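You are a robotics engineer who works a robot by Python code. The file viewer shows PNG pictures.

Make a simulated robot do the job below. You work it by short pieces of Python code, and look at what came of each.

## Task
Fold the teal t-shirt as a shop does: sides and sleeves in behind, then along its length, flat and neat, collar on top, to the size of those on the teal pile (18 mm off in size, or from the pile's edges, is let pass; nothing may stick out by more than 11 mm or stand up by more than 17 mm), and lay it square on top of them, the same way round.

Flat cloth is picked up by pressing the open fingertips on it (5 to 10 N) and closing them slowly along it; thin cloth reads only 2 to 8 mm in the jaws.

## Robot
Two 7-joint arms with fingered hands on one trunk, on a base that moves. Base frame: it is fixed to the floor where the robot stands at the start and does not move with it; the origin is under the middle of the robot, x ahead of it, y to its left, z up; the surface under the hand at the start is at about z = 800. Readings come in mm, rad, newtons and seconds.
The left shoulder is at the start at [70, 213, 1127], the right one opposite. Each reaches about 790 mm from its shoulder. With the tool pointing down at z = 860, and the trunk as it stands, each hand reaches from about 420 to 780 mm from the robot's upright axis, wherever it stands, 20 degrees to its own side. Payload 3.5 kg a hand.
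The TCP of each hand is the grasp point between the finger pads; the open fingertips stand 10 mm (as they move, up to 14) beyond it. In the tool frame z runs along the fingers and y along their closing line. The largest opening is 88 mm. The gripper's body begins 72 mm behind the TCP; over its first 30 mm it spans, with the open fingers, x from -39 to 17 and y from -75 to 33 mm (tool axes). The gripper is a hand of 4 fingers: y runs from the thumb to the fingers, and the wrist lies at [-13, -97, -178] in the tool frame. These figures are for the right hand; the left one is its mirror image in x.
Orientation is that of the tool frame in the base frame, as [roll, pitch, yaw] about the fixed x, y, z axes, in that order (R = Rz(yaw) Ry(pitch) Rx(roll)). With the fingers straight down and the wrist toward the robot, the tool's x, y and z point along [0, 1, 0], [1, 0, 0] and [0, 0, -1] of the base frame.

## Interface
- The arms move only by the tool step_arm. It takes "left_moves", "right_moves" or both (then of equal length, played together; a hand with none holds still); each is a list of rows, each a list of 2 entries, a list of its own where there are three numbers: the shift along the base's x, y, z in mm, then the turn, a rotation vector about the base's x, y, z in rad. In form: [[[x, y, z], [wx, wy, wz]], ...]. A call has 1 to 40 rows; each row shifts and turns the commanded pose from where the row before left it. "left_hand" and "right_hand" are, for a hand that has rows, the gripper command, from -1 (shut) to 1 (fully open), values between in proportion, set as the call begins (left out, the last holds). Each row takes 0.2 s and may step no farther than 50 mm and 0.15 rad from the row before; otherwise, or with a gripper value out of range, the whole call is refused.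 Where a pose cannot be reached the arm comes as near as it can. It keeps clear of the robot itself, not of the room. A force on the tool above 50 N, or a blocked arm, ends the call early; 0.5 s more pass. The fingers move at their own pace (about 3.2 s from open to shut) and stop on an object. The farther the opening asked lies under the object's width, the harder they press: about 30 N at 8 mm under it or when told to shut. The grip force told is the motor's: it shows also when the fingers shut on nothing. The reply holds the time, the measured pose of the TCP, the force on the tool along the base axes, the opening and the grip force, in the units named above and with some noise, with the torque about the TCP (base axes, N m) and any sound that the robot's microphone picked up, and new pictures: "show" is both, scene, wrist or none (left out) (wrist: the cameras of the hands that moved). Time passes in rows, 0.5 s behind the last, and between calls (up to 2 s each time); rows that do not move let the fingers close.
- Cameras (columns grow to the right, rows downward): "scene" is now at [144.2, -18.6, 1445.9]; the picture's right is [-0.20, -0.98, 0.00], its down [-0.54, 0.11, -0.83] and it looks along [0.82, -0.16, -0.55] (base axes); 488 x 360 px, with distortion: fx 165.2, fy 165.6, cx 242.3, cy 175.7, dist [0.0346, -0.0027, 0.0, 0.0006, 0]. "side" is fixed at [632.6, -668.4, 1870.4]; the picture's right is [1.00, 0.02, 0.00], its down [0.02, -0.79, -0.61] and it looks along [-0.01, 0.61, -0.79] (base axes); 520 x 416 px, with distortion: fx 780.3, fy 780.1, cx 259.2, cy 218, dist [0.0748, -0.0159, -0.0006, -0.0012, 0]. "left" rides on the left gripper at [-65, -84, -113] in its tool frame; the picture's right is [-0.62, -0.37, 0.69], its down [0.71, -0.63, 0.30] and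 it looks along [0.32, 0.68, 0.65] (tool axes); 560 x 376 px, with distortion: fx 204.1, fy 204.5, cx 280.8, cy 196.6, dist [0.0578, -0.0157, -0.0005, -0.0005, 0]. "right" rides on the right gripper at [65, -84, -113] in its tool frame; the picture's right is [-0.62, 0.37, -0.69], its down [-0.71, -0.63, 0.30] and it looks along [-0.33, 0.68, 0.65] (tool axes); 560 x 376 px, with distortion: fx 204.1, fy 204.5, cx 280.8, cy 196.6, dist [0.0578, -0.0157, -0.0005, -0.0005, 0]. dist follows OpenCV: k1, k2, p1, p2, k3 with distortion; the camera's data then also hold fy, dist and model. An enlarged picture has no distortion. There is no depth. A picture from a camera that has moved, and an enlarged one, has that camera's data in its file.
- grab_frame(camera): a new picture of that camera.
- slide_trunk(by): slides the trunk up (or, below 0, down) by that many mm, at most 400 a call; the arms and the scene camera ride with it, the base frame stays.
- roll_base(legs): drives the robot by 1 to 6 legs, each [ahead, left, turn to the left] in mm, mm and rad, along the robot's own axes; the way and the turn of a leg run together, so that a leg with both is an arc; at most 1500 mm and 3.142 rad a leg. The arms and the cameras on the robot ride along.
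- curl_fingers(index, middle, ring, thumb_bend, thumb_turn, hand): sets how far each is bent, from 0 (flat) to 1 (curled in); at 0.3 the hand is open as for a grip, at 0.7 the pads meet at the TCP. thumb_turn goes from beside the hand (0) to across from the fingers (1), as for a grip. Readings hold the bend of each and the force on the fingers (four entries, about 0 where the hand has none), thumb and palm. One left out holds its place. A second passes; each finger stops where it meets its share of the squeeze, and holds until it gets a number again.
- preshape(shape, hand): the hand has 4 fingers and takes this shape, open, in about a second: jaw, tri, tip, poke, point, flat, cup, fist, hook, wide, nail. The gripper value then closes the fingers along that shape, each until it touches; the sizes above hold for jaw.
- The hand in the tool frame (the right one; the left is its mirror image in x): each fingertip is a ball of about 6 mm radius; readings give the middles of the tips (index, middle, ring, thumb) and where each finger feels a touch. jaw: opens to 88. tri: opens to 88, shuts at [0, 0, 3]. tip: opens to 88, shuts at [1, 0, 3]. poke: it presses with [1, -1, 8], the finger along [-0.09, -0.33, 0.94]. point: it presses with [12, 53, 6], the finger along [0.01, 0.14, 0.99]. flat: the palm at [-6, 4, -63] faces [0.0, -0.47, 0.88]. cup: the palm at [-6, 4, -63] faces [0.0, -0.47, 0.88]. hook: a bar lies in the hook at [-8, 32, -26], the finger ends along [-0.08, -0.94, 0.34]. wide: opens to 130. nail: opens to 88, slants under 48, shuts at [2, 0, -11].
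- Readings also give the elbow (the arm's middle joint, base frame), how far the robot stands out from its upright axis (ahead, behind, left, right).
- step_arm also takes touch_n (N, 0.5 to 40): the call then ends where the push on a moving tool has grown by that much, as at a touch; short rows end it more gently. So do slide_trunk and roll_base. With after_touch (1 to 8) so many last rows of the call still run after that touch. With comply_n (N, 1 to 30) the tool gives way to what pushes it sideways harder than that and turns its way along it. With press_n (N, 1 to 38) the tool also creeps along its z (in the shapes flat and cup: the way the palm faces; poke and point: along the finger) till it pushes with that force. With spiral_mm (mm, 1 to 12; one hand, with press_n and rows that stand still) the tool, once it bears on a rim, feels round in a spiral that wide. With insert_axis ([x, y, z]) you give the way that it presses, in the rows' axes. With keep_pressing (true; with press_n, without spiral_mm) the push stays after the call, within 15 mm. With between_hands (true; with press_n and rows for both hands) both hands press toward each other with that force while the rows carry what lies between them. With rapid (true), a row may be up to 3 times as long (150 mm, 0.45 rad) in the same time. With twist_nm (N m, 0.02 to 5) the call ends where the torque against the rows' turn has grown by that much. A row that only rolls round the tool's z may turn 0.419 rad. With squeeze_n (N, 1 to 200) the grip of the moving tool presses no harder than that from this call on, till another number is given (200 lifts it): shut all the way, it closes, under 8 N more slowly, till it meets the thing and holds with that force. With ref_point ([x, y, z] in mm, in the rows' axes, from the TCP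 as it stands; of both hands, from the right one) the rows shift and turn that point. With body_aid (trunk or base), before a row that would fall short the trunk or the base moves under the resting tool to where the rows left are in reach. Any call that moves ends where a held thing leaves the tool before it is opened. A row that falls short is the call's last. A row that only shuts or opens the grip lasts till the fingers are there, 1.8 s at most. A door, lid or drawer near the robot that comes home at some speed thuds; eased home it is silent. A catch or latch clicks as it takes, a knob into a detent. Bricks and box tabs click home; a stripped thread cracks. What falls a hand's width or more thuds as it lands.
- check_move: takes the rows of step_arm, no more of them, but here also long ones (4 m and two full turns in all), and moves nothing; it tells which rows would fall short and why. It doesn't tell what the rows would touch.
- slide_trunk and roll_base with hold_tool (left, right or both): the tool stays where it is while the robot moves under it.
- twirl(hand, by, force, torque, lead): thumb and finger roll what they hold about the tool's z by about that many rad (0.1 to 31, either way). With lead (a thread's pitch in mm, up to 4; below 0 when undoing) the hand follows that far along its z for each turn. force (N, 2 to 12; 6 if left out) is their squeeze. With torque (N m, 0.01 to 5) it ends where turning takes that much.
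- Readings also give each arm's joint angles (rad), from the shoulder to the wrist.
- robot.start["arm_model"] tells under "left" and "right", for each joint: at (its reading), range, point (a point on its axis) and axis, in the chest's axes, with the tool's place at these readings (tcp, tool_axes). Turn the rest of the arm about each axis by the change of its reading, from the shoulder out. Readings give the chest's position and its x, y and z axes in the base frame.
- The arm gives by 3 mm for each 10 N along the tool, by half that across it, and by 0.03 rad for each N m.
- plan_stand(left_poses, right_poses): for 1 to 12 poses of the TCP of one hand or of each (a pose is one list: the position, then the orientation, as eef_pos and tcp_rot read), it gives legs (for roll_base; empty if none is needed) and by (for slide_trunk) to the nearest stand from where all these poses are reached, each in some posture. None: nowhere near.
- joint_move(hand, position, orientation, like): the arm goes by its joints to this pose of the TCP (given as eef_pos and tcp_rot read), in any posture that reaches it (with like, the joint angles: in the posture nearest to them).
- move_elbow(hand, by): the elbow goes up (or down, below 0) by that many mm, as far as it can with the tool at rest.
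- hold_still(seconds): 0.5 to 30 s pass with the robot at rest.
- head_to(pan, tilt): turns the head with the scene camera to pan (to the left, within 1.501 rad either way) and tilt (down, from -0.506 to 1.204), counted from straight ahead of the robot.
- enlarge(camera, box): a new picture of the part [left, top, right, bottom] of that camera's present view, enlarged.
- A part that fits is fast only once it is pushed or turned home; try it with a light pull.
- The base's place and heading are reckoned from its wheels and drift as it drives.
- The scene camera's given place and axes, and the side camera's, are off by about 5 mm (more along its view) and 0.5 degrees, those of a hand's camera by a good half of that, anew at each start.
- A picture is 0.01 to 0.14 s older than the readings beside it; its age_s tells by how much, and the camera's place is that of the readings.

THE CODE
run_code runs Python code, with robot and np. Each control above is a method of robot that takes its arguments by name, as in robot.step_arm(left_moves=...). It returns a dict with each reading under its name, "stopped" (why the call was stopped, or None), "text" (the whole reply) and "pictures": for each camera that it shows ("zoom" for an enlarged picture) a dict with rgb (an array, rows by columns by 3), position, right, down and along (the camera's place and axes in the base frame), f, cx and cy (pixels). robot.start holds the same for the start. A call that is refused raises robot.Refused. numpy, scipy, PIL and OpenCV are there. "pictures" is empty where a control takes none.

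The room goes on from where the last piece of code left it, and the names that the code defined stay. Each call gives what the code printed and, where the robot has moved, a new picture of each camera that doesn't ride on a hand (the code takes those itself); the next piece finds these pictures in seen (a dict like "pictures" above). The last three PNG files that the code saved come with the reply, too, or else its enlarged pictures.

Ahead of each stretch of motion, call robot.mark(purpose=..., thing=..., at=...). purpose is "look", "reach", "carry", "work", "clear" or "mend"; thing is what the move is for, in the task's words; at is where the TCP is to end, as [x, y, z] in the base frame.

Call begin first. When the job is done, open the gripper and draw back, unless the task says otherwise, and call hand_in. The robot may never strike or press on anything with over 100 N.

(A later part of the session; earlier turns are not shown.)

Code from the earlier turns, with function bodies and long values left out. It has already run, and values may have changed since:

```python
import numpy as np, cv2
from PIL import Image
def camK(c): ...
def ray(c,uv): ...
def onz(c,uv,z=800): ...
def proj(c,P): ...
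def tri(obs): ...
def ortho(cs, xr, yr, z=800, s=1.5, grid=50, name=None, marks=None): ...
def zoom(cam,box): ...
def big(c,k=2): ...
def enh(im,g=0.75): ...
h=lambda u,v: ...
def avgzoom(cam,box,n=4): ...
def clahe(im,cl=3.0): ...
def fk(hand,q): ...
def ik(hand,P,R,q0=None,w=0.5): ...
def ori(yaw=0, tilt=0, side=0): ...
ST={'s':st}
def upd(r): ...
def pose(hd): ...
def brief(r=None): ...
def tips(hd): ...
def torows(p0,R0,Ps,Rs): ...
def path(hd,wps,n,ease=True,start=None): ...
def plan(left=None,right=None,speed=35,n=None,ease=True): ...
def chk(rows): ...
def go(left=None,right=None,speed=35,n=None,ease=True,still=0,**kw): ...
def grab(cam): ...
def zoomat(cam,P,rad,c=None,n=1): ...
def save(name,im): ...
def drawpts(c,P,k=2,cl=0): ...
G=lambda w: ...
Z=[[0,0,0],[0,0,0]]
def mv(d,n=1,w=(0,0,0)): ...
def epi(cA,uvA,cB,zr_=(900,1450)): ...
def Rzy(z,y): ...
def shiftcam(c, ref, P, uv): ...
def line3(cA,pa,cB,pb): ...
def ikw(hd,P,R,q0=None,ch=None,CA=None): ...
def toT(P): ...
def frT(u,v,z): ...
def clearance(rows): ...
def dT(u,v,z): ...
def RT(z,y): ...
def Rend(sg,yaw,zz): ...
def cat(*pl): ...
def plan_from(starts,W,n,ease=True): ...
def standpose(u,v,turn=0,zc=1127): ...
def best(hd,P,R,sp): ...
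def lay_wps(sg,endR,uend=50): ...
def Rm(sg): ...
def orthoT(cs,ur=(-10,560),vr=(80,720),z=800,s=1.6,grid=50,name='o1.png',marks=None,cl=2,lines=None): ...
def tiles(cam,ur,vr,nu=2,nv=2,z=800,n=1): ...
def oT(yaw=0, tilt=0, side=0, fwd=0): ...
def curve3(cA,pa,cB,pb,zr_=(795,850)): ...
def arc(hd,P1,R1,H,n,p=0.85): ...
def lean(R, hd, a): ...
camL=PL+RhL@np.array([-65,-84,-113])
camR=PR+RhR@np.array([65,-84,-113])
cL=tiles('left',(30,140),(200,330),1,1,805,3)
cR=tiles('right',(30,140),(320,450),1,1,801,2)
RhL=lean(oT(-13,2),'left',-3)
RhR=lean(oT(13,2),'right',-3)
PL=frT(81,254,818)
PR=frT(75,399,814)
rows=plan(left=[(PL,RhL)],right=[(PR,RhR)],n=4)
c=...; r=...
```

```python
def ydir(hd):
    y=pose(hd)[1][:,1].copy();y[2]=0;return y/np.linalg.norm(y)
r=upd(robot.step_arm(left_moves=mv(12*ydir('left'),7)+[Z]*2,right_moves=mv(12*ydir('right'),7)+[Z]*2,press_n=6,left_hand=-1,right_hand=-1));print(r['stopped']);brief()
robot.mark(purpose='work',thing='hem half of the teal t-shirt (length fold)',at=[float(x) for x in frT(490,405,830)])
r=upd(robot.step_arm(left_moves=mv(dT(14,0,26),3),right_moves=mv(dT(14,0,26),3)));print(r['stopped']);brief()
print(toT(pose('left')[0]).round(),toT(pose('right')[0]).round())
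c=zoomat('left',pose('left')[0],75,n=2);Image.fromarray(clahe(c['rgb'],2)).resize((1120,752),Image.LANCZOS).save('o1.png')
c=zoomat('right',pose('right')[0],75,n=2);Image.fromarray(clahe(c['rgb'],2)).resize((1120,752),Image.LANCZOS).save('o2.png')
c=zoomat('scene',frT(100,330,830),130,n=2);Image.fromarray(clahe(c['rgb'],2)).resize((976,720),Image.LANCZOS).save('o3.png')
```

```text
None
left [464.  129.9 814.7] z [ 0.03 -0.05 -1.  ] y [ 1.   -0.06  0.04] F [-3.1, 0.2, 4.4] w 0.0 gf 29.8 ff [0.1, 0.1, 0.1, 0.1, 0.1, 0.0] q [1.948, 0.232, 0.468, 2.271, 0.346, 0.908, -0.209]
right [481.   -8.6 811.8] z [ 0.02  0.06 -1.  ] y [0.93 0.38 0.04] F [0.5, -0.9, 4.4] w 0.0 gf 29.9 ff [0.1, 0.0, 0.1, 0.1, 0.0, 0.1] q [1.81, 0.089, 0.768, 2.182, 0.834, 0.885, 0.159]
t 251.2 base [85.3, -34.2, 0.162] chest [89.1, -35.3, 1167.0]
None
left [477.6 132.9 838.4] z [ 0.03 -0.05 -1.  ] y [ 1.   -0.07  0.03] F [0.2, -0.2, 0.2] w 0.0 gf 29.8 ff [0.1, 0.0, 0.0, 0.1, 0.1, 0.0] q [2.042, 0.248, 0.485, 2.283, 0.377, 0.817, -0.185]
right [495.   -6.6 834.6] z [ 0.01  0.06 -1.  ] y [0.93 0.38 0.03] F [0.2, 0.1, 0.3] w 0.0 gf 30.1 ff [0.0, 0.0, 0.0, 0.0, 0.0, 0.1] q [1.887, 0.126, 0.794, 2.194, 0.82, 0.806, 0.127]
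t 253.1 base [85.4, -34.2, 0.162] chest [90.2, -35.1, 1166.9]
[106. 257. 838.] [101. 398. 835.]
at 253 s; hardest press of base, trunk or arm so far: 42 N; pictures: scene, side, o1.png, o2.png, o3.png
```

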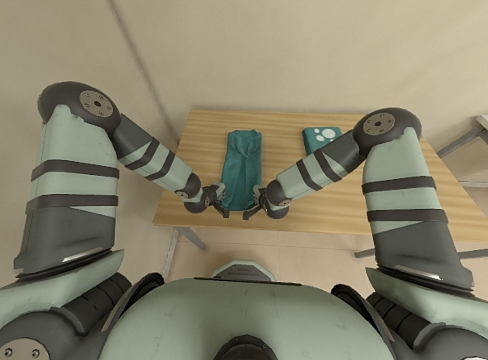

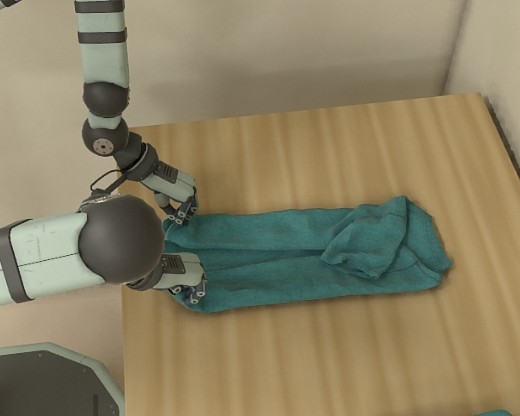

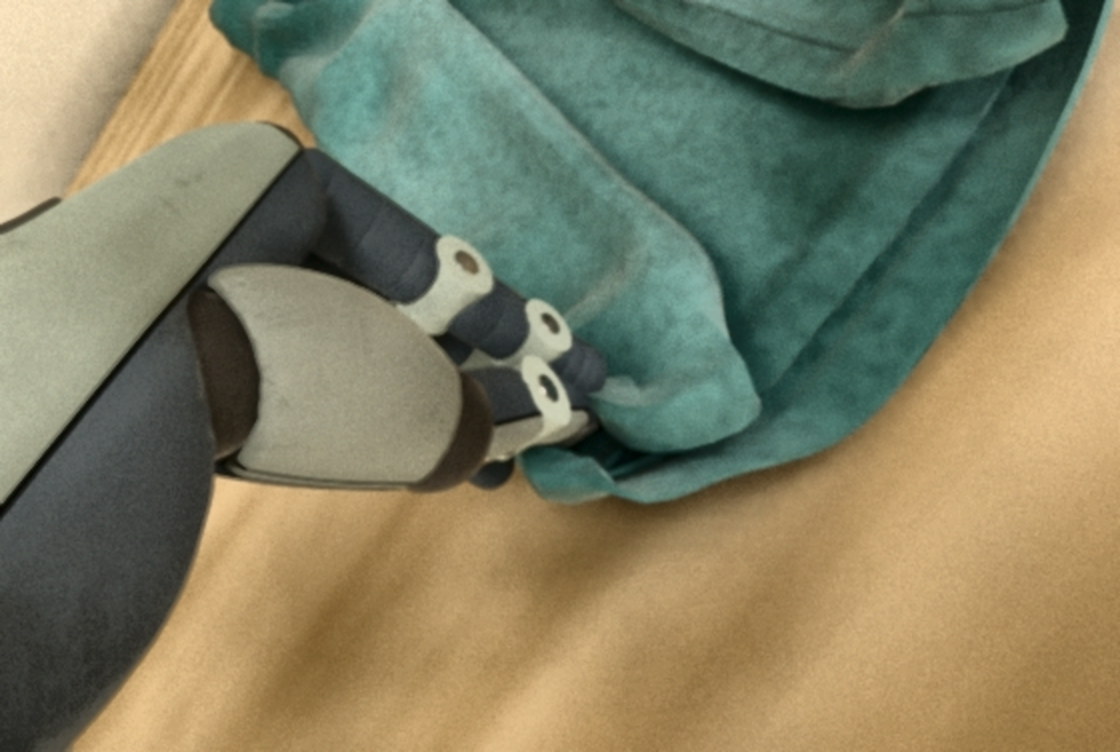

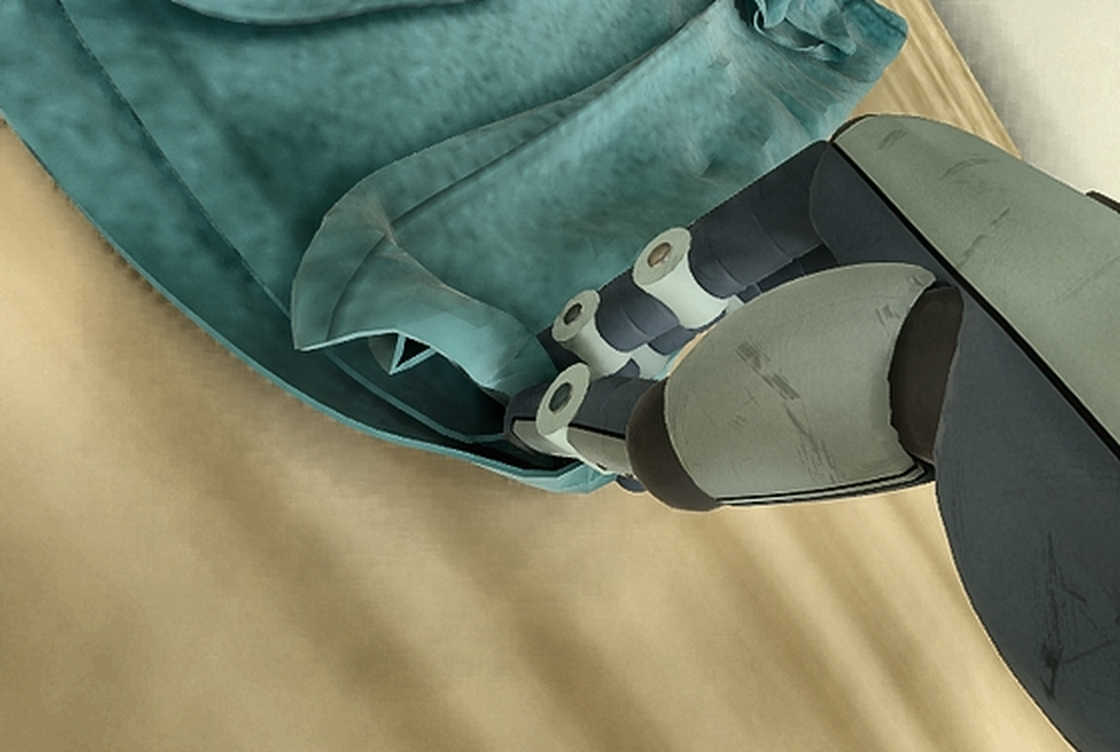

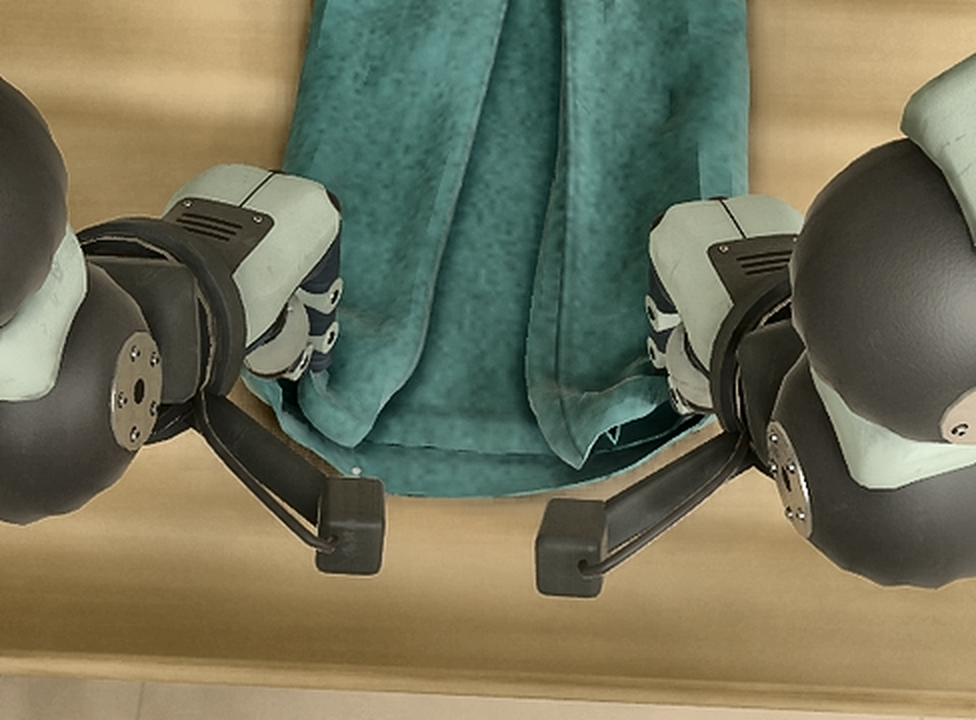

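```python
PL=frT(222,257,945);PR=frT(217,403,941)
rows=plan(left=[(PL,RhL)],right=[(PR,RhR)],n=9)
r=chk(rows);clearance(rows)
if 'every row' in r['text']:
    r=upd(robot.step_arm(**rows));print(r['stopped']);brief()
    c=zoomat('left',pose('left')[0]+dT(0,40,-30),110,n=2);Image.fromarray(clahe(c['rgb'],2)).resize((1120,752),Image.LANCZOS).save('o1.png')
    c=zoomat('right',pose('right')[0]+dT(0,-40,-30),110,n=2);Image.fromarray(clahe(c['rgb'],2)).resize((1120,752),Image.LANCZOS).save('o2.png')
    c=zoomat('scene',frT(250,330,870),150,n=2);Image.fromarray(clahe(c['rgb'],2)).resize((976,720),Image.LANCZOS).save('o3.png')
```

```text
every row is in reach
left fingertips at the last pose, as now bent (base frame): [[592.0, 146.0, 942.0], [596.0, 160.0, 942.0], [593.0, 174.0, 943.0], [589.0, 153.0, 943.0]]
right fingertips at the last pose, as now bent (base frame): [[610.0, 12.0, 939.0], [617.0, 2.0, 938.0], [617.0, -15.0, 941.0], [603.0, 4.0, 939.0]]
left min elbow/wrist v 73 (wall touch at -157) min z 1020 end q [ 2.29  0.3   0.55  1.97  0.4   0.26 -0.29] err 0.0
right min elbow/wrist v 442 (wall touch at -157) min z 1016 end q [ 2.11  0.29  0.87  1.9   0.71  0.32 -0.24] err 0.0
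None
left [592.1 150.8 945.4] z [ 0.03 -0.05 -1.  ] y [ 1.   -0.07  0.03] F [-0.1, -0.3, 0.2] w 0.0 gf 29.5 ff [0.1, 0.0, 0.0, 0.0, 0.0, 0.0] q [2.306, 0.295, 0.539, 1.981, 0.393, 0.257, -0.274]
right [609.4   6.3 942.1] z [ 0.01  0.06 -1.  ] y [0.93 0.38 0.03] F [0.0, 0.1, -0.2] w 0.0 gf 30.3 ff [0.0, 0.1, 0.1, 0.0, 0.0, 0.0] q [2.122, 0.291, 0.876, 1.92, 0.716, 0.323, -0.222]
t 255.5 base [85.4, -34.2, 0.162] chest [90.5, -35.1, 1166.7]
at 256 s; hardest press of base, trunk or arm so far: 42 N; pictures: scene, side, o1.png, o2.png, o3.png
```

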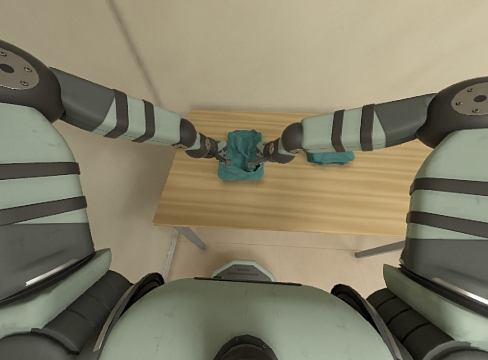

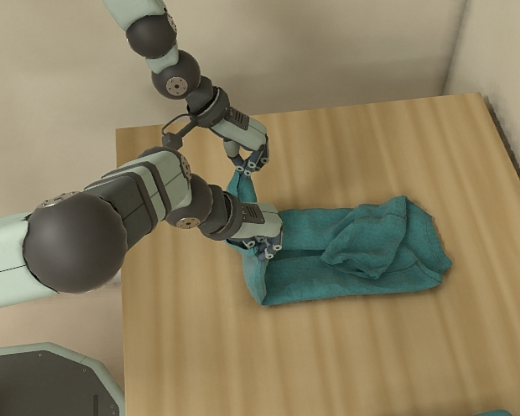

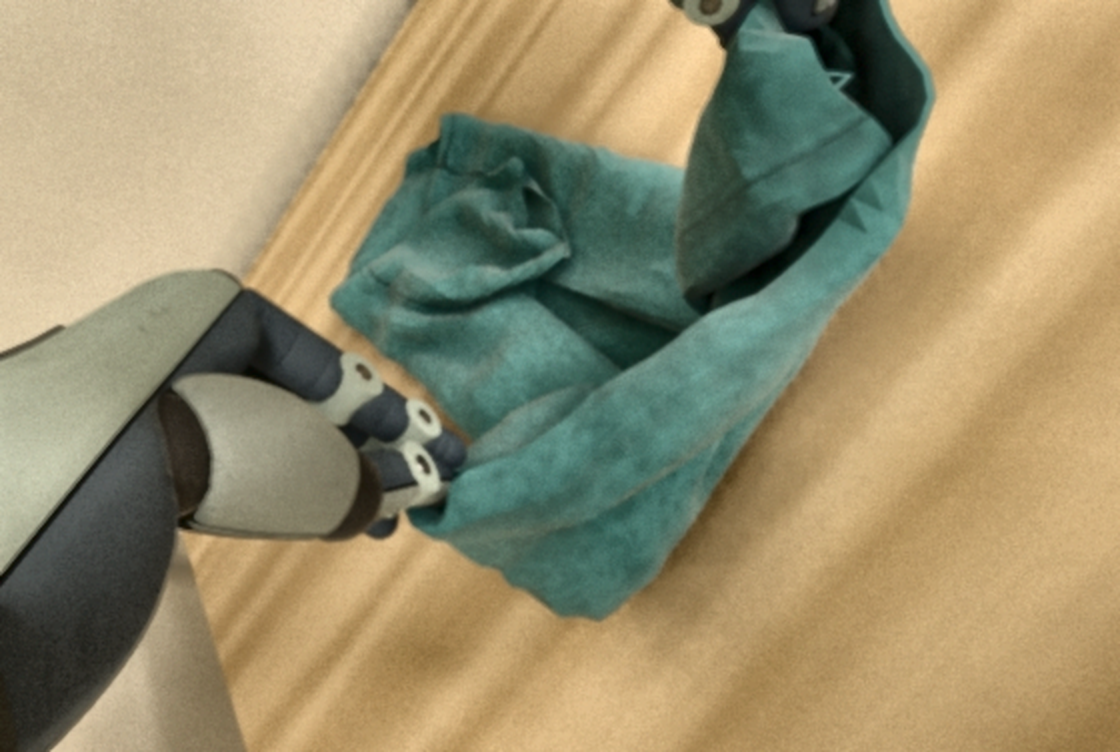

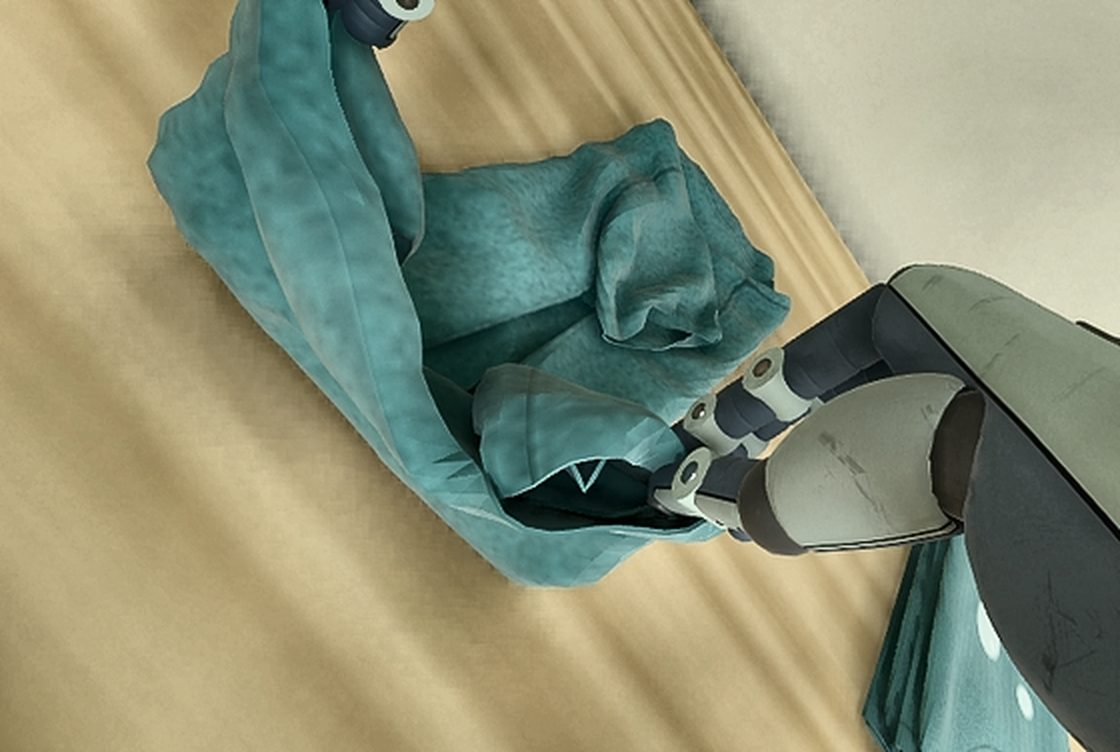

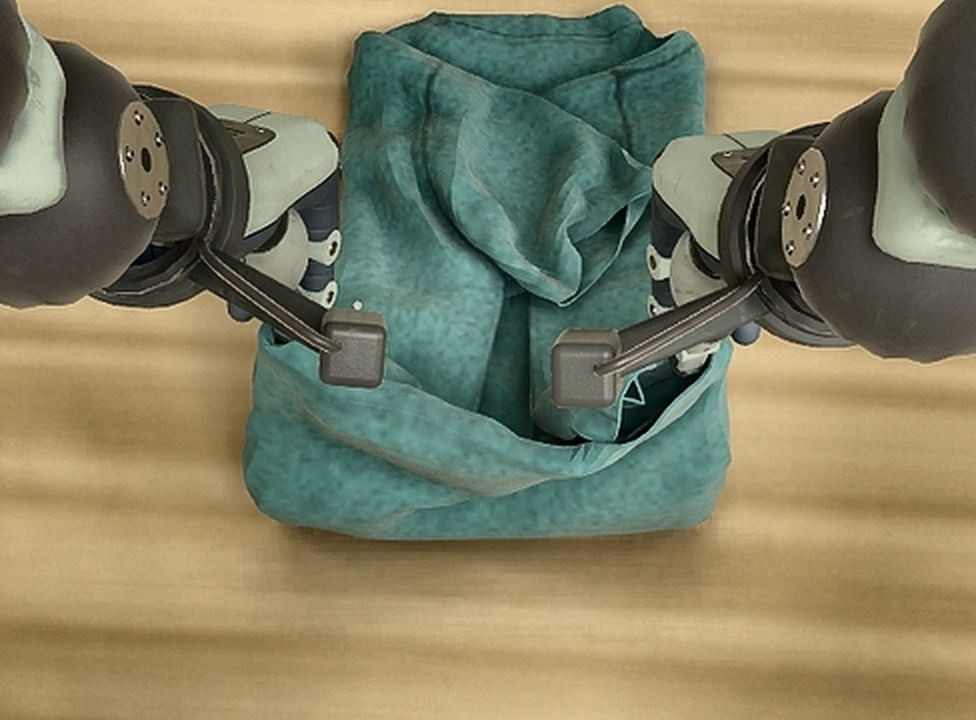

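```python
r=upd(robot.roll_base(legs=[[114,0,0]]));print(r['stopped']);brief()
b=ST['s']['robot x, y, heading'];print('base T',toT([b[0],b[1],0]).round(),toT(pose('left')[0]).round(),toT(pose('right')[0]).round())
c=zoomat('left',pose('left')[0]+dT(0,40,-30),110,n=2);Image.fromarray(clahe(c['rgb'],2)).resize((1120,752),Image.LANCZOS).save('o1.png')
c=zoomat('side',frT(380,330,850),170,n=2);Image.fromarray(clahe(c['rgb'],2)).resize((1040,832),Image.LANCZOS).save('o2.png')
cs=tiles('scene',(200,580),(180,480),2,2,803,2)
orthoT(cs,(180,600),(150,520),803,2.2,name='o3.png');
```

```text
None
left [701.9 169.4 945.6] z [ 0.03 -0.05 -1.  ] y [ 1.   -0.07  0.03] F [-0.1, 0.2, 0.2] w 0.0 gf 30.3 ff [0.1, 0.1, 0.0, 0.1, 0.0, 0.1] q [2.307, 0.295, 0.539, 1.981, 0.393, 0.257, -0.276]
right [719.4  25.4 941.3] z [ 0.01  0.06 -1.  ] y [0.93 0.38 0.03] F [0.0, 0.1, -0.4] w 0.0 gf 29.7 ff [0.1, 0.0, 0.1, 0.1, 0.1, 0.0] q [2.122, 0.29, 0.874, 1.92, 0.716, 0.325, -0.222]
t 257.6 base [193.7, -19.6, 0.165] chest [200.8, -16.6, 1166.8]
base T [-198.  363.    0.] [334. 257. 946.] [328. 402. 941.]
at 258 s; hardest press of base, trunk or arm so far: 42 N; pictures: scene, side, o1.png, o2.png, o3.png
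```

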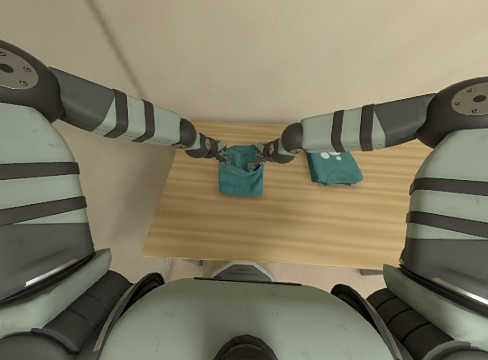

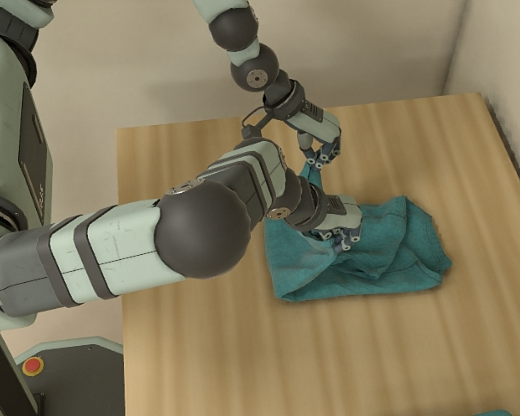

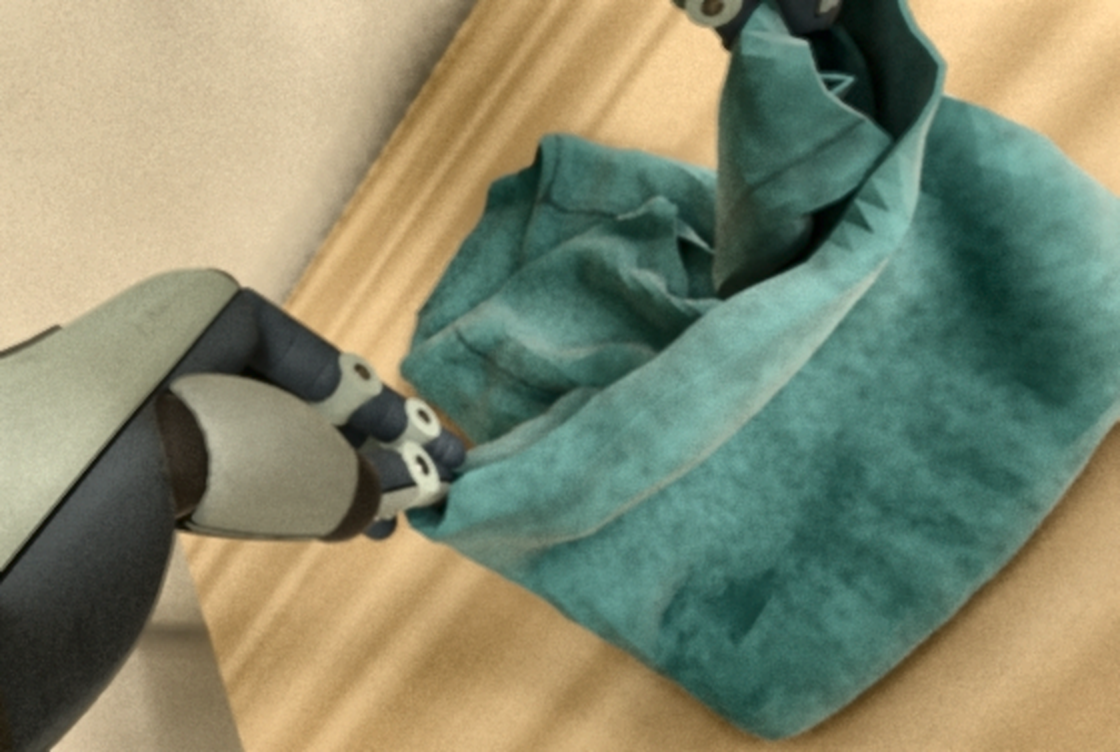

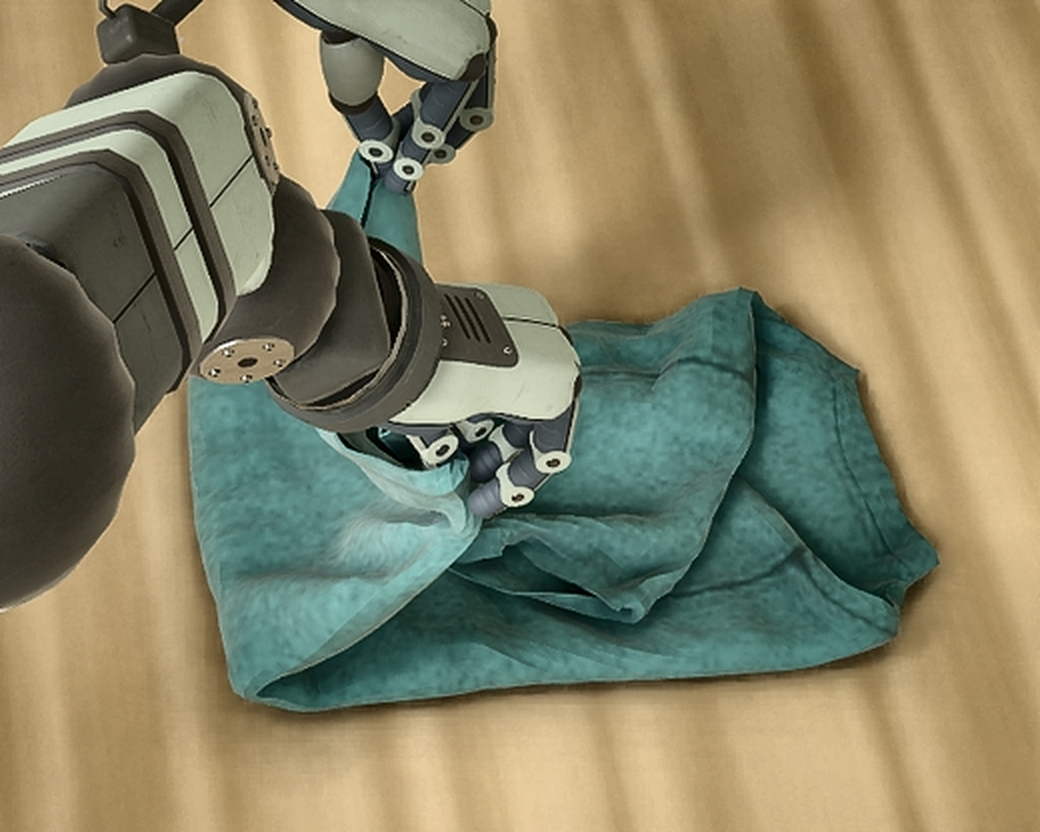

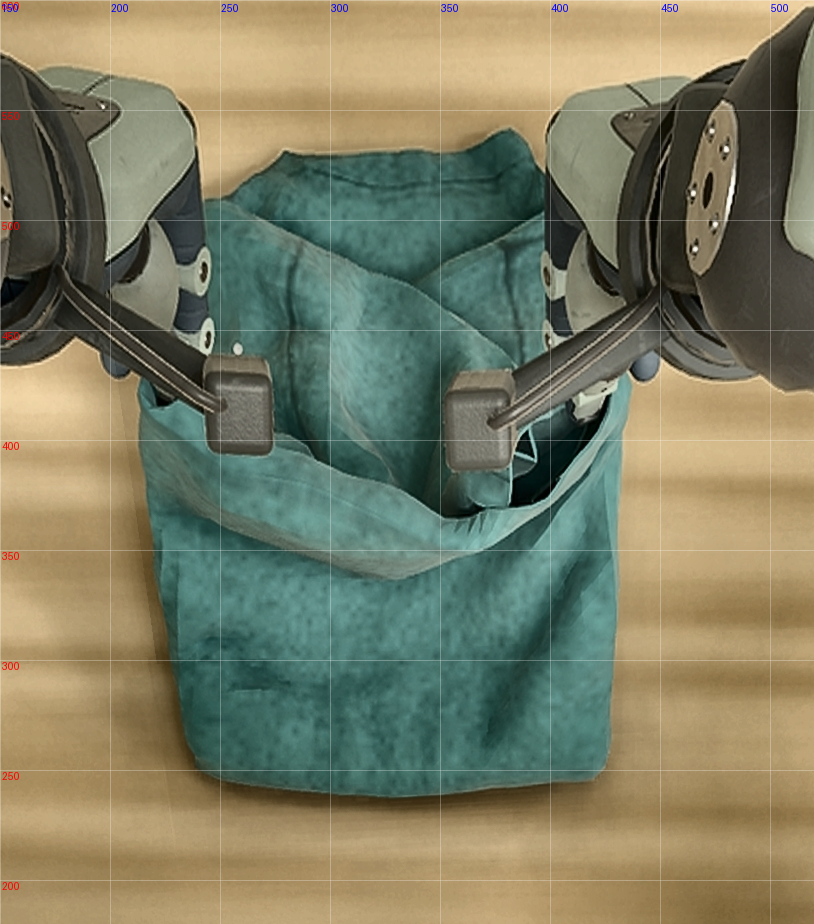

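```python
PL=frT(466,256,878);PR=frT(467,409,874)
rows=plan(left=[(frT(405,256,930),RhL),(PL,RhL)],right=[(frT(403,406,926),RhR),(PR,RhR)],n=9)
r=chk(rows);clearance(rows)
if 'every row' in r['text']:
    r=upd(robot.step_arm(**rows));print(r['stopped']);brief()
    c=zoomat('right',pose('right')[0]+dT(0,-40,-30),110,n=2);Image.fromarray(clahe(c['rgb'],2)).resize((1120,752),Image.LANCZOS).save('o1.png')
    c=zoomat('side',frT(400,330,830),150,n=2);Image.fromarray(clahe(c['rgb'],2)).resize((1040,832),Image.LANCZOS).save('o2.png')
    cs=tiles('scene',(200,580),(180,480),2,2,803,2)
    orthoT(cs,(220,600),(150,520),803,2.2,name='o3.png');
```

```text
every row is in reach
left fingertips at the last pose, as now bent (base frame): [[832.0, 186.0, 875.0], [836.0, 200.0, 875.0], [833.0, 214.0, 876.0], [830.0, 193.0, 876.0]]
right fingertips at the last pose, as now bent (base frame): [[858.0, 46.0, 872.0], [865.0, 36.0, 870.0], [866.0, 18.0, 873.0], [851.0, 38.0, 871.0]]
left min elbow/wrist v 77 (wall touch at -157) min z 1051 end q [ 1.89  0.13  0.5   1.23  0.25 -0.03 -0.44] err 0.0
right min elbow/wrist v 446 (wall touch at -157) min z 1047 end q [ 1.79  0.11  0.77  1.13  0.47  0.03 -0.56] err 0.0
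None
left [832.6 190.8 877.4] z [ 0.03 -0.05 -1.  ] y [ 1.   -0.06  0.04] F [0.1, -0.1, 0.4] w 0.0 gf 29.7 ff [0.0, 0.0, 0.0, 0.0, 0.0, 0.0] q [1.909, 0.136, 0.492, 1.257, 0.244, -0.01, -0.431]
right [858.6  39.5 874. ] z [ 0.02  0.06 -1.  ] y [0.93 0.38 0.04] F [-0.1, 0.0, 0.1] w 0.0 gf 29.7 ff [0.1, 0.1, 0.0, 0.0, 0.0, 0.1] q [1.803, 0.115, 0.749, 1.162, 0.459, 0.042, -0.543]
t 260.6 base [193.7, -19.6, 0.165] chest [201.3, -16.3, 1166.6]
at 262 s; hardest press of base, trunk or arm so far: 42 N; pictures: scene, side, o1.png, o2.png, o3.png
```

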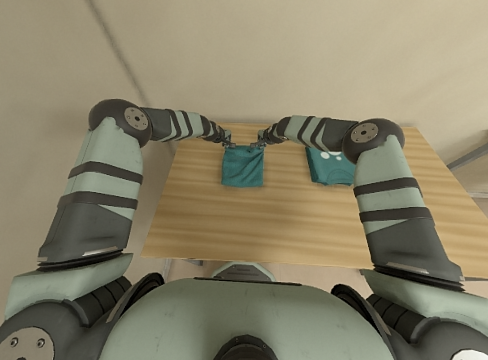

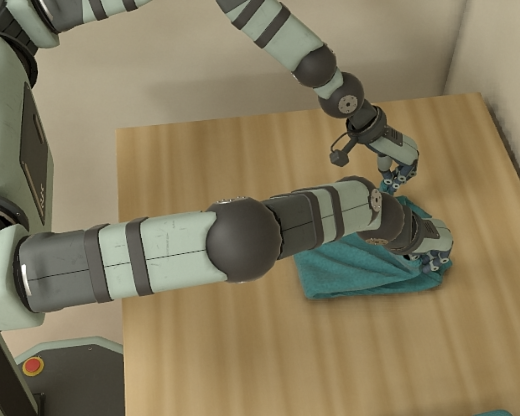

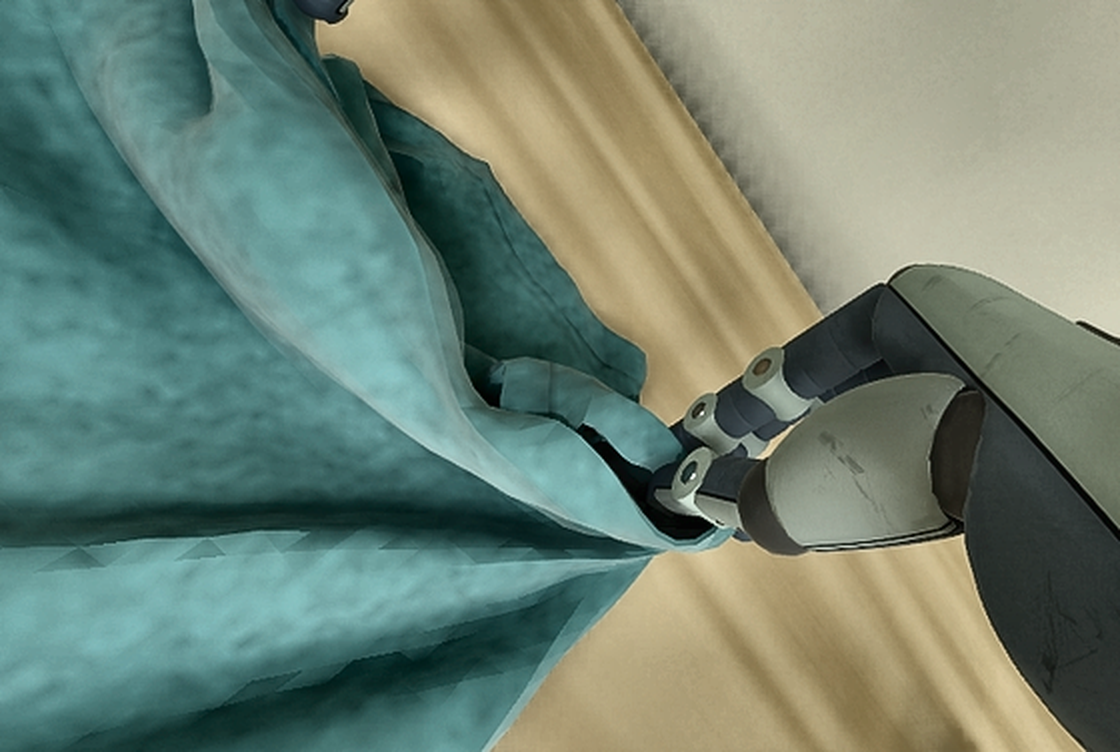

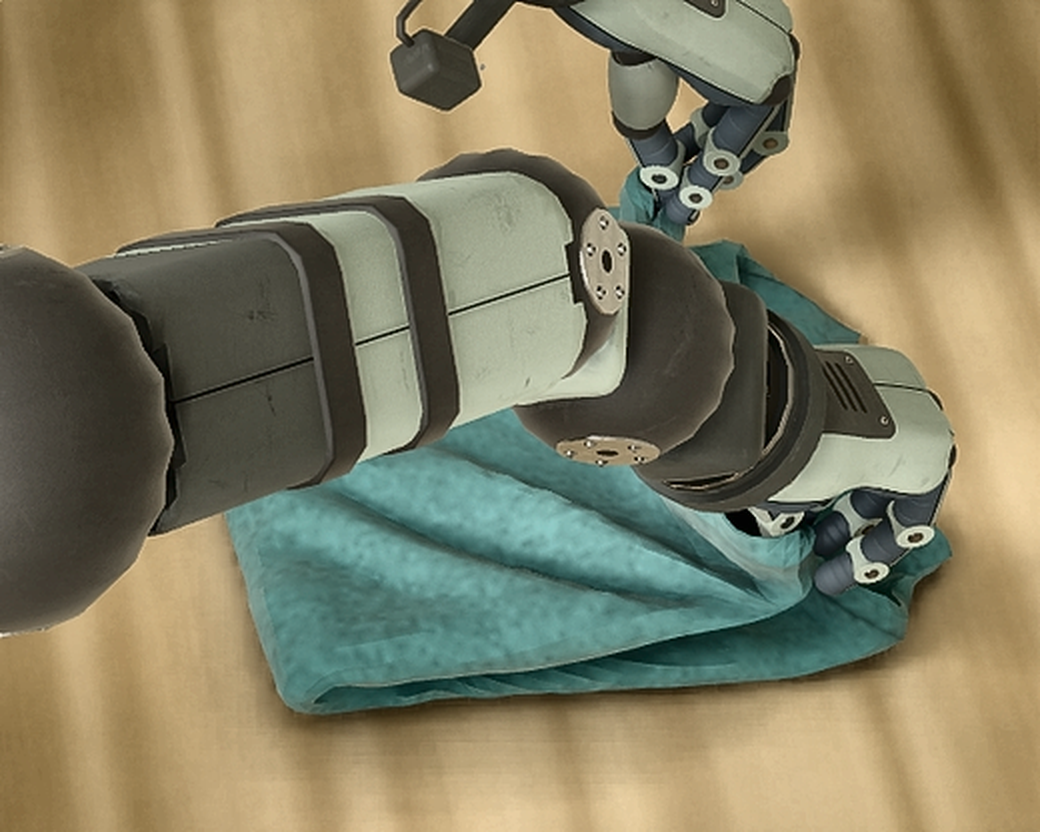

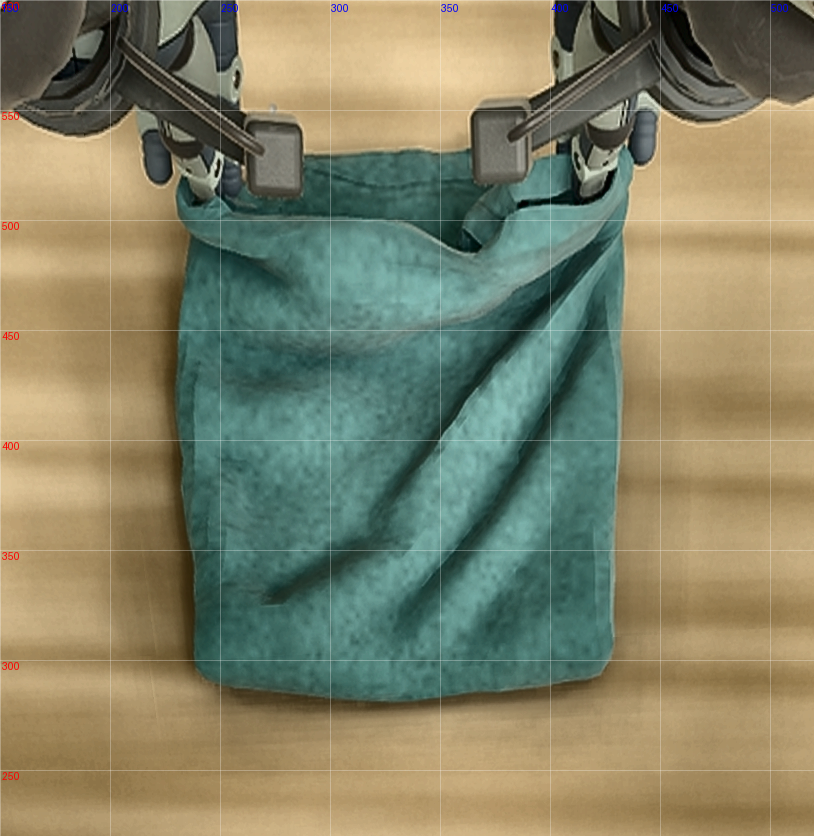

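```python
PL=frT(500,258,838);PR=frT(490,407,834)
rows=plan(left=[(PL,RhL)],right=[(PR,RhR)],n=6)
r=chk(rows)
if 'every row' in r['text']:
    r=upd(robot.step_arm(**rows));print(r['stopped']);brief()
    c=zoomat('right',pose('right')[0]+dT(0,-40,-10),110,n=2);Image.fromarray(clahe(c['rgb'],2)).resize((1120,752),Image.LANCZOS).save('o1.png')
    c=zoomat('left',pose('left')[0]+dT(0,40,-10),110,n=3);Image.fromarray(clahe(c['rgb'],2)).resize((1120,752),Image.LANCZOS).save('o2.png')
    cs=tiles('scene',(250,580),(180,480),2,2,803,2)
    orthoT(cs,(250,600),(180,490),812,2.6,name='o3.png');
```

```text
every row is in reach
left fingertips at the last pose, as now bent (base frame): [[866.0, 189.0, 836.0], [870.0, 203.0, 835.0], [867.0, 217.0, 836.0], [864.0, 196.0, 837.0]]
right fingertips at the last pose, as now bent (base frame): [[879.0, 52.0, 832.0], [887.0, 42.0, 830.0], [887.0, 24.0, 833.0], [873.0, 44.0, 831.0]]
None
left [866.5 194.2 838.9] z [ 0.03 -0.05 -1.  ] y [ 1.   -0.07  0.04] F [0.0, -0.4, 0.4] w 0.0 gf 30.0 ff [0.0, 0.0, 0.0, 0.0, 0.0, 0.0] q [1.712, 0.058, 0.469, 0.922, 0.195, -0.138, -0.464]
right [879.1  46.4 835.1] z [ 0.01  0.06 -1.  ] y [0.93 0.38 0.03] F [-0.1, 0.2, 0.3] w 0.0 gf 30.0 ff [0.0, 0.0, 0.0, 0.0, 0.0, 0.0] q [1.658, 0.03, 0.71, 0.913, 0.4, -0.037, -0.581]
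t 264.0 base [193.7, -19.6, 0.165] chest [201.4, -16.3, 1166.6]
at 269 s; hardest press of base, trunk or arm so far: 42 N; pictures: scene, side, o1.png, o2.png, o3.png
```

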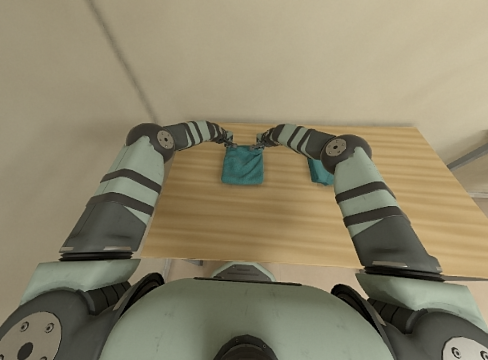

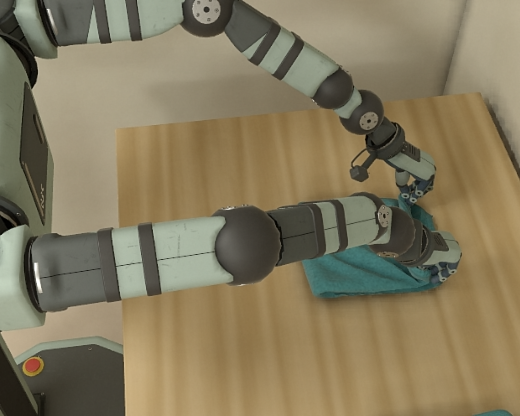

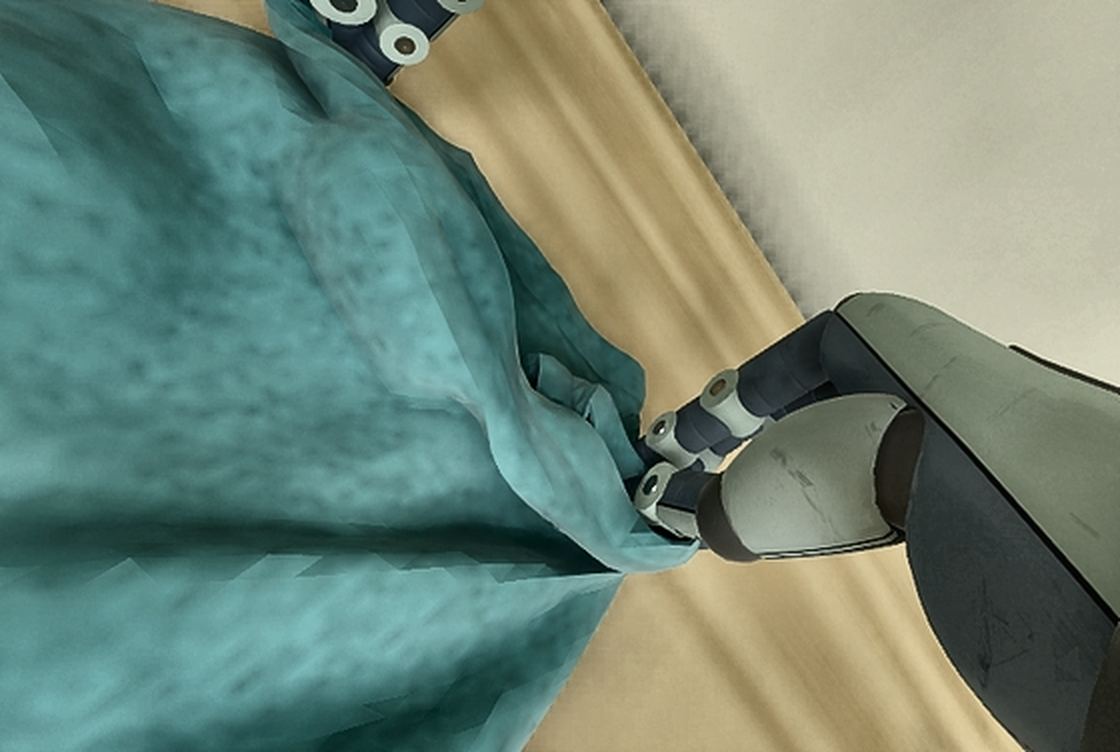

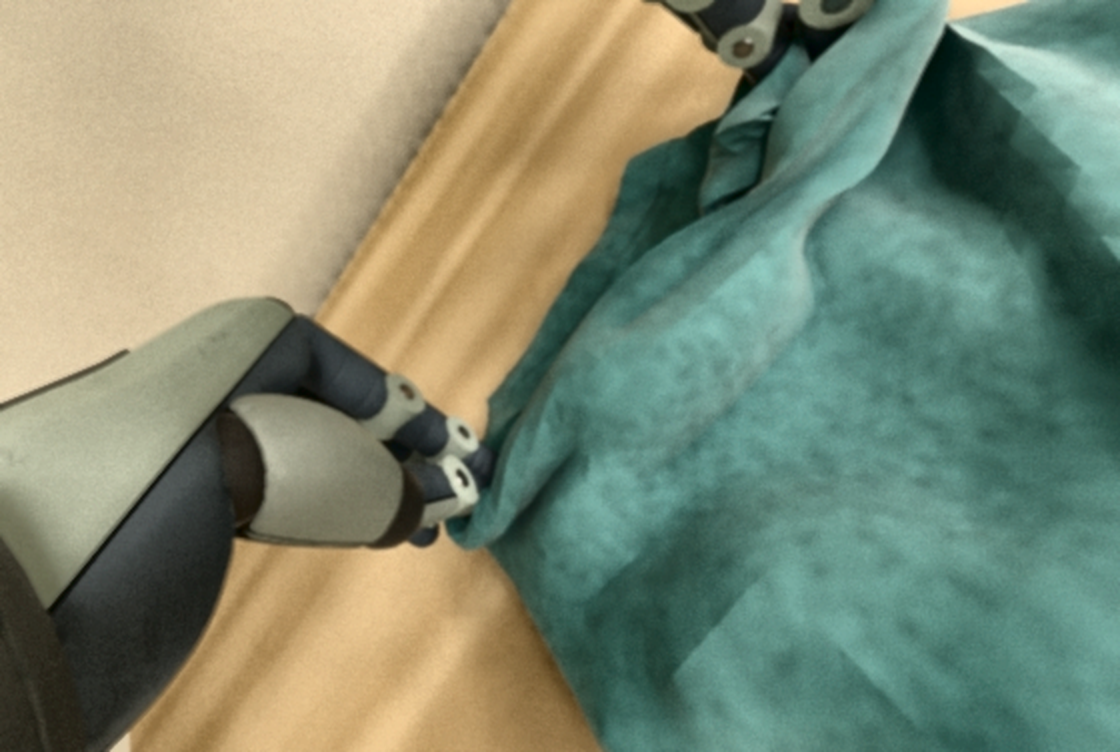

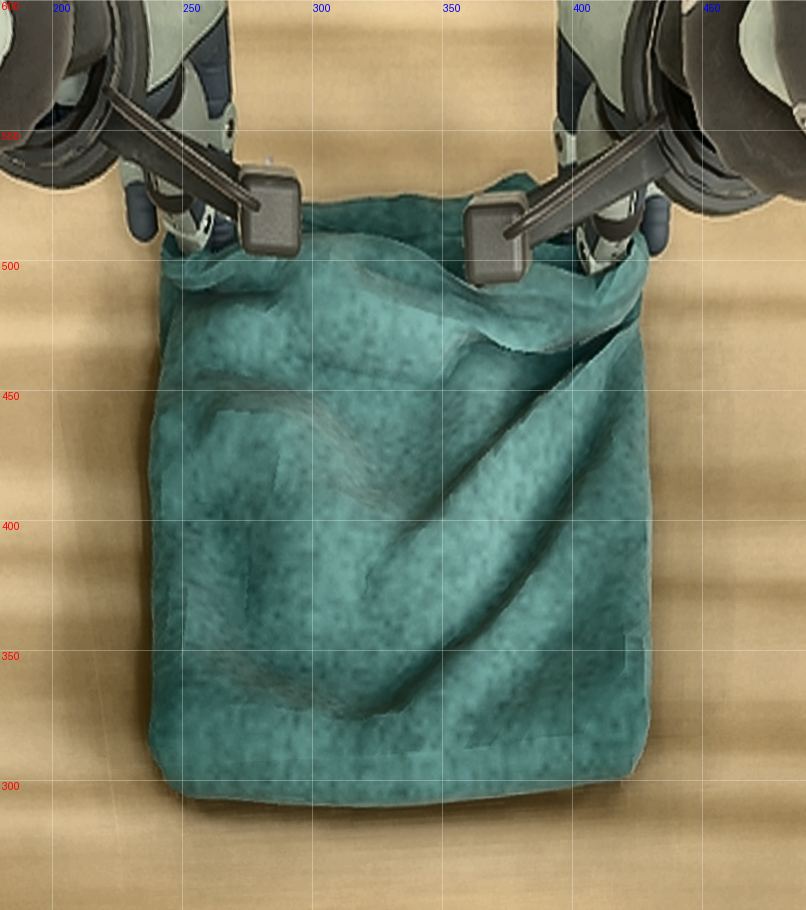

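```python
robot.mark(purpose='clear',thing='hem of the teal t-shirt',at=[float(x) for x in frT(520,404,880)])
rows={'left_moves':mv(dT(13,0,1),4)+[Z]+mv(dT(8,0,44),4),'right_moves':mv(dT(14,0,1),4)+[Z]+mv(dT(14,0,44),4)}
r=chk(rows)
if 'every row' in r['text']:
    r=upd(robot.step_arm(**rows,left_hand=G(22),right_hand=G(22)));print(r['stopped']);brief()
    c=zoomat('right',frT(490,380,820),110,n=2);Image.fromarray(clahe(c['rgb'],2)).resize((1120,752),Image.LANCZOS).save('o1.png')
    c=zoomat('left',frT(490,290,820),110,n=3);Image.fromarray(clahe(c['rgb'],2)).resize((1120,752),Image.LANCZOS).save('o2.png')
    cs=tiles('scene',(250,580),(180,480),2,2,803,2)
    orthoT(cs,(250,600),(180,490),812,2.6,name='o3.png');
```

```text
every row is in reach
left fingertips at the last pose, as now bent (base frame): [[887.0, 192.0, 881.0], [891.0, 206.0, 880.0], [888.0, 221.0, 881.0], [884.0, 200.0, 881.0]]
right fingertips at the last pose, as now bent (base frame): [[907.0, 56.0, 877.0], [915.0, 46.0, 875.0], [915.0, 29.0, 878.0], [901.0, 48.0, 876.0]]
None
left [887.6 197.6 883.5] z [ 0.03 -0.05 -1.  ] y [ 1.   -0.07  0.04] F [0.1, 0.0, 0.3] w 21.6 gf 0.1 ff [0.1, 0.1, 0.1, 0.0, 0.0, 0.0] q [1.756, 0.031, 0.464, 0.819, 0.22, -0.271, -0.457]
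right [907.9  50.6 879.4] z [ 0.01  0.06 -1.  ] y [0.93 0.38 0.03] F [0.1, -0.1, 0.0] w 24.7 gf 0.0 ff [0.0, 0.0, 0.0, 0.0, 0.0, 0.1] q [1.682, -0.031, 0.691, 0.721, 0.433, -0.216, -0.595]
t 271.7 base [193.7, -19.6, 0.165] chest [201.6, -16.3, 1166.6]
at 272 s; hardest press of base, trunk or arm so far: 42 N; pictures: scene, side, o1.png, o2.png, o3.png
```

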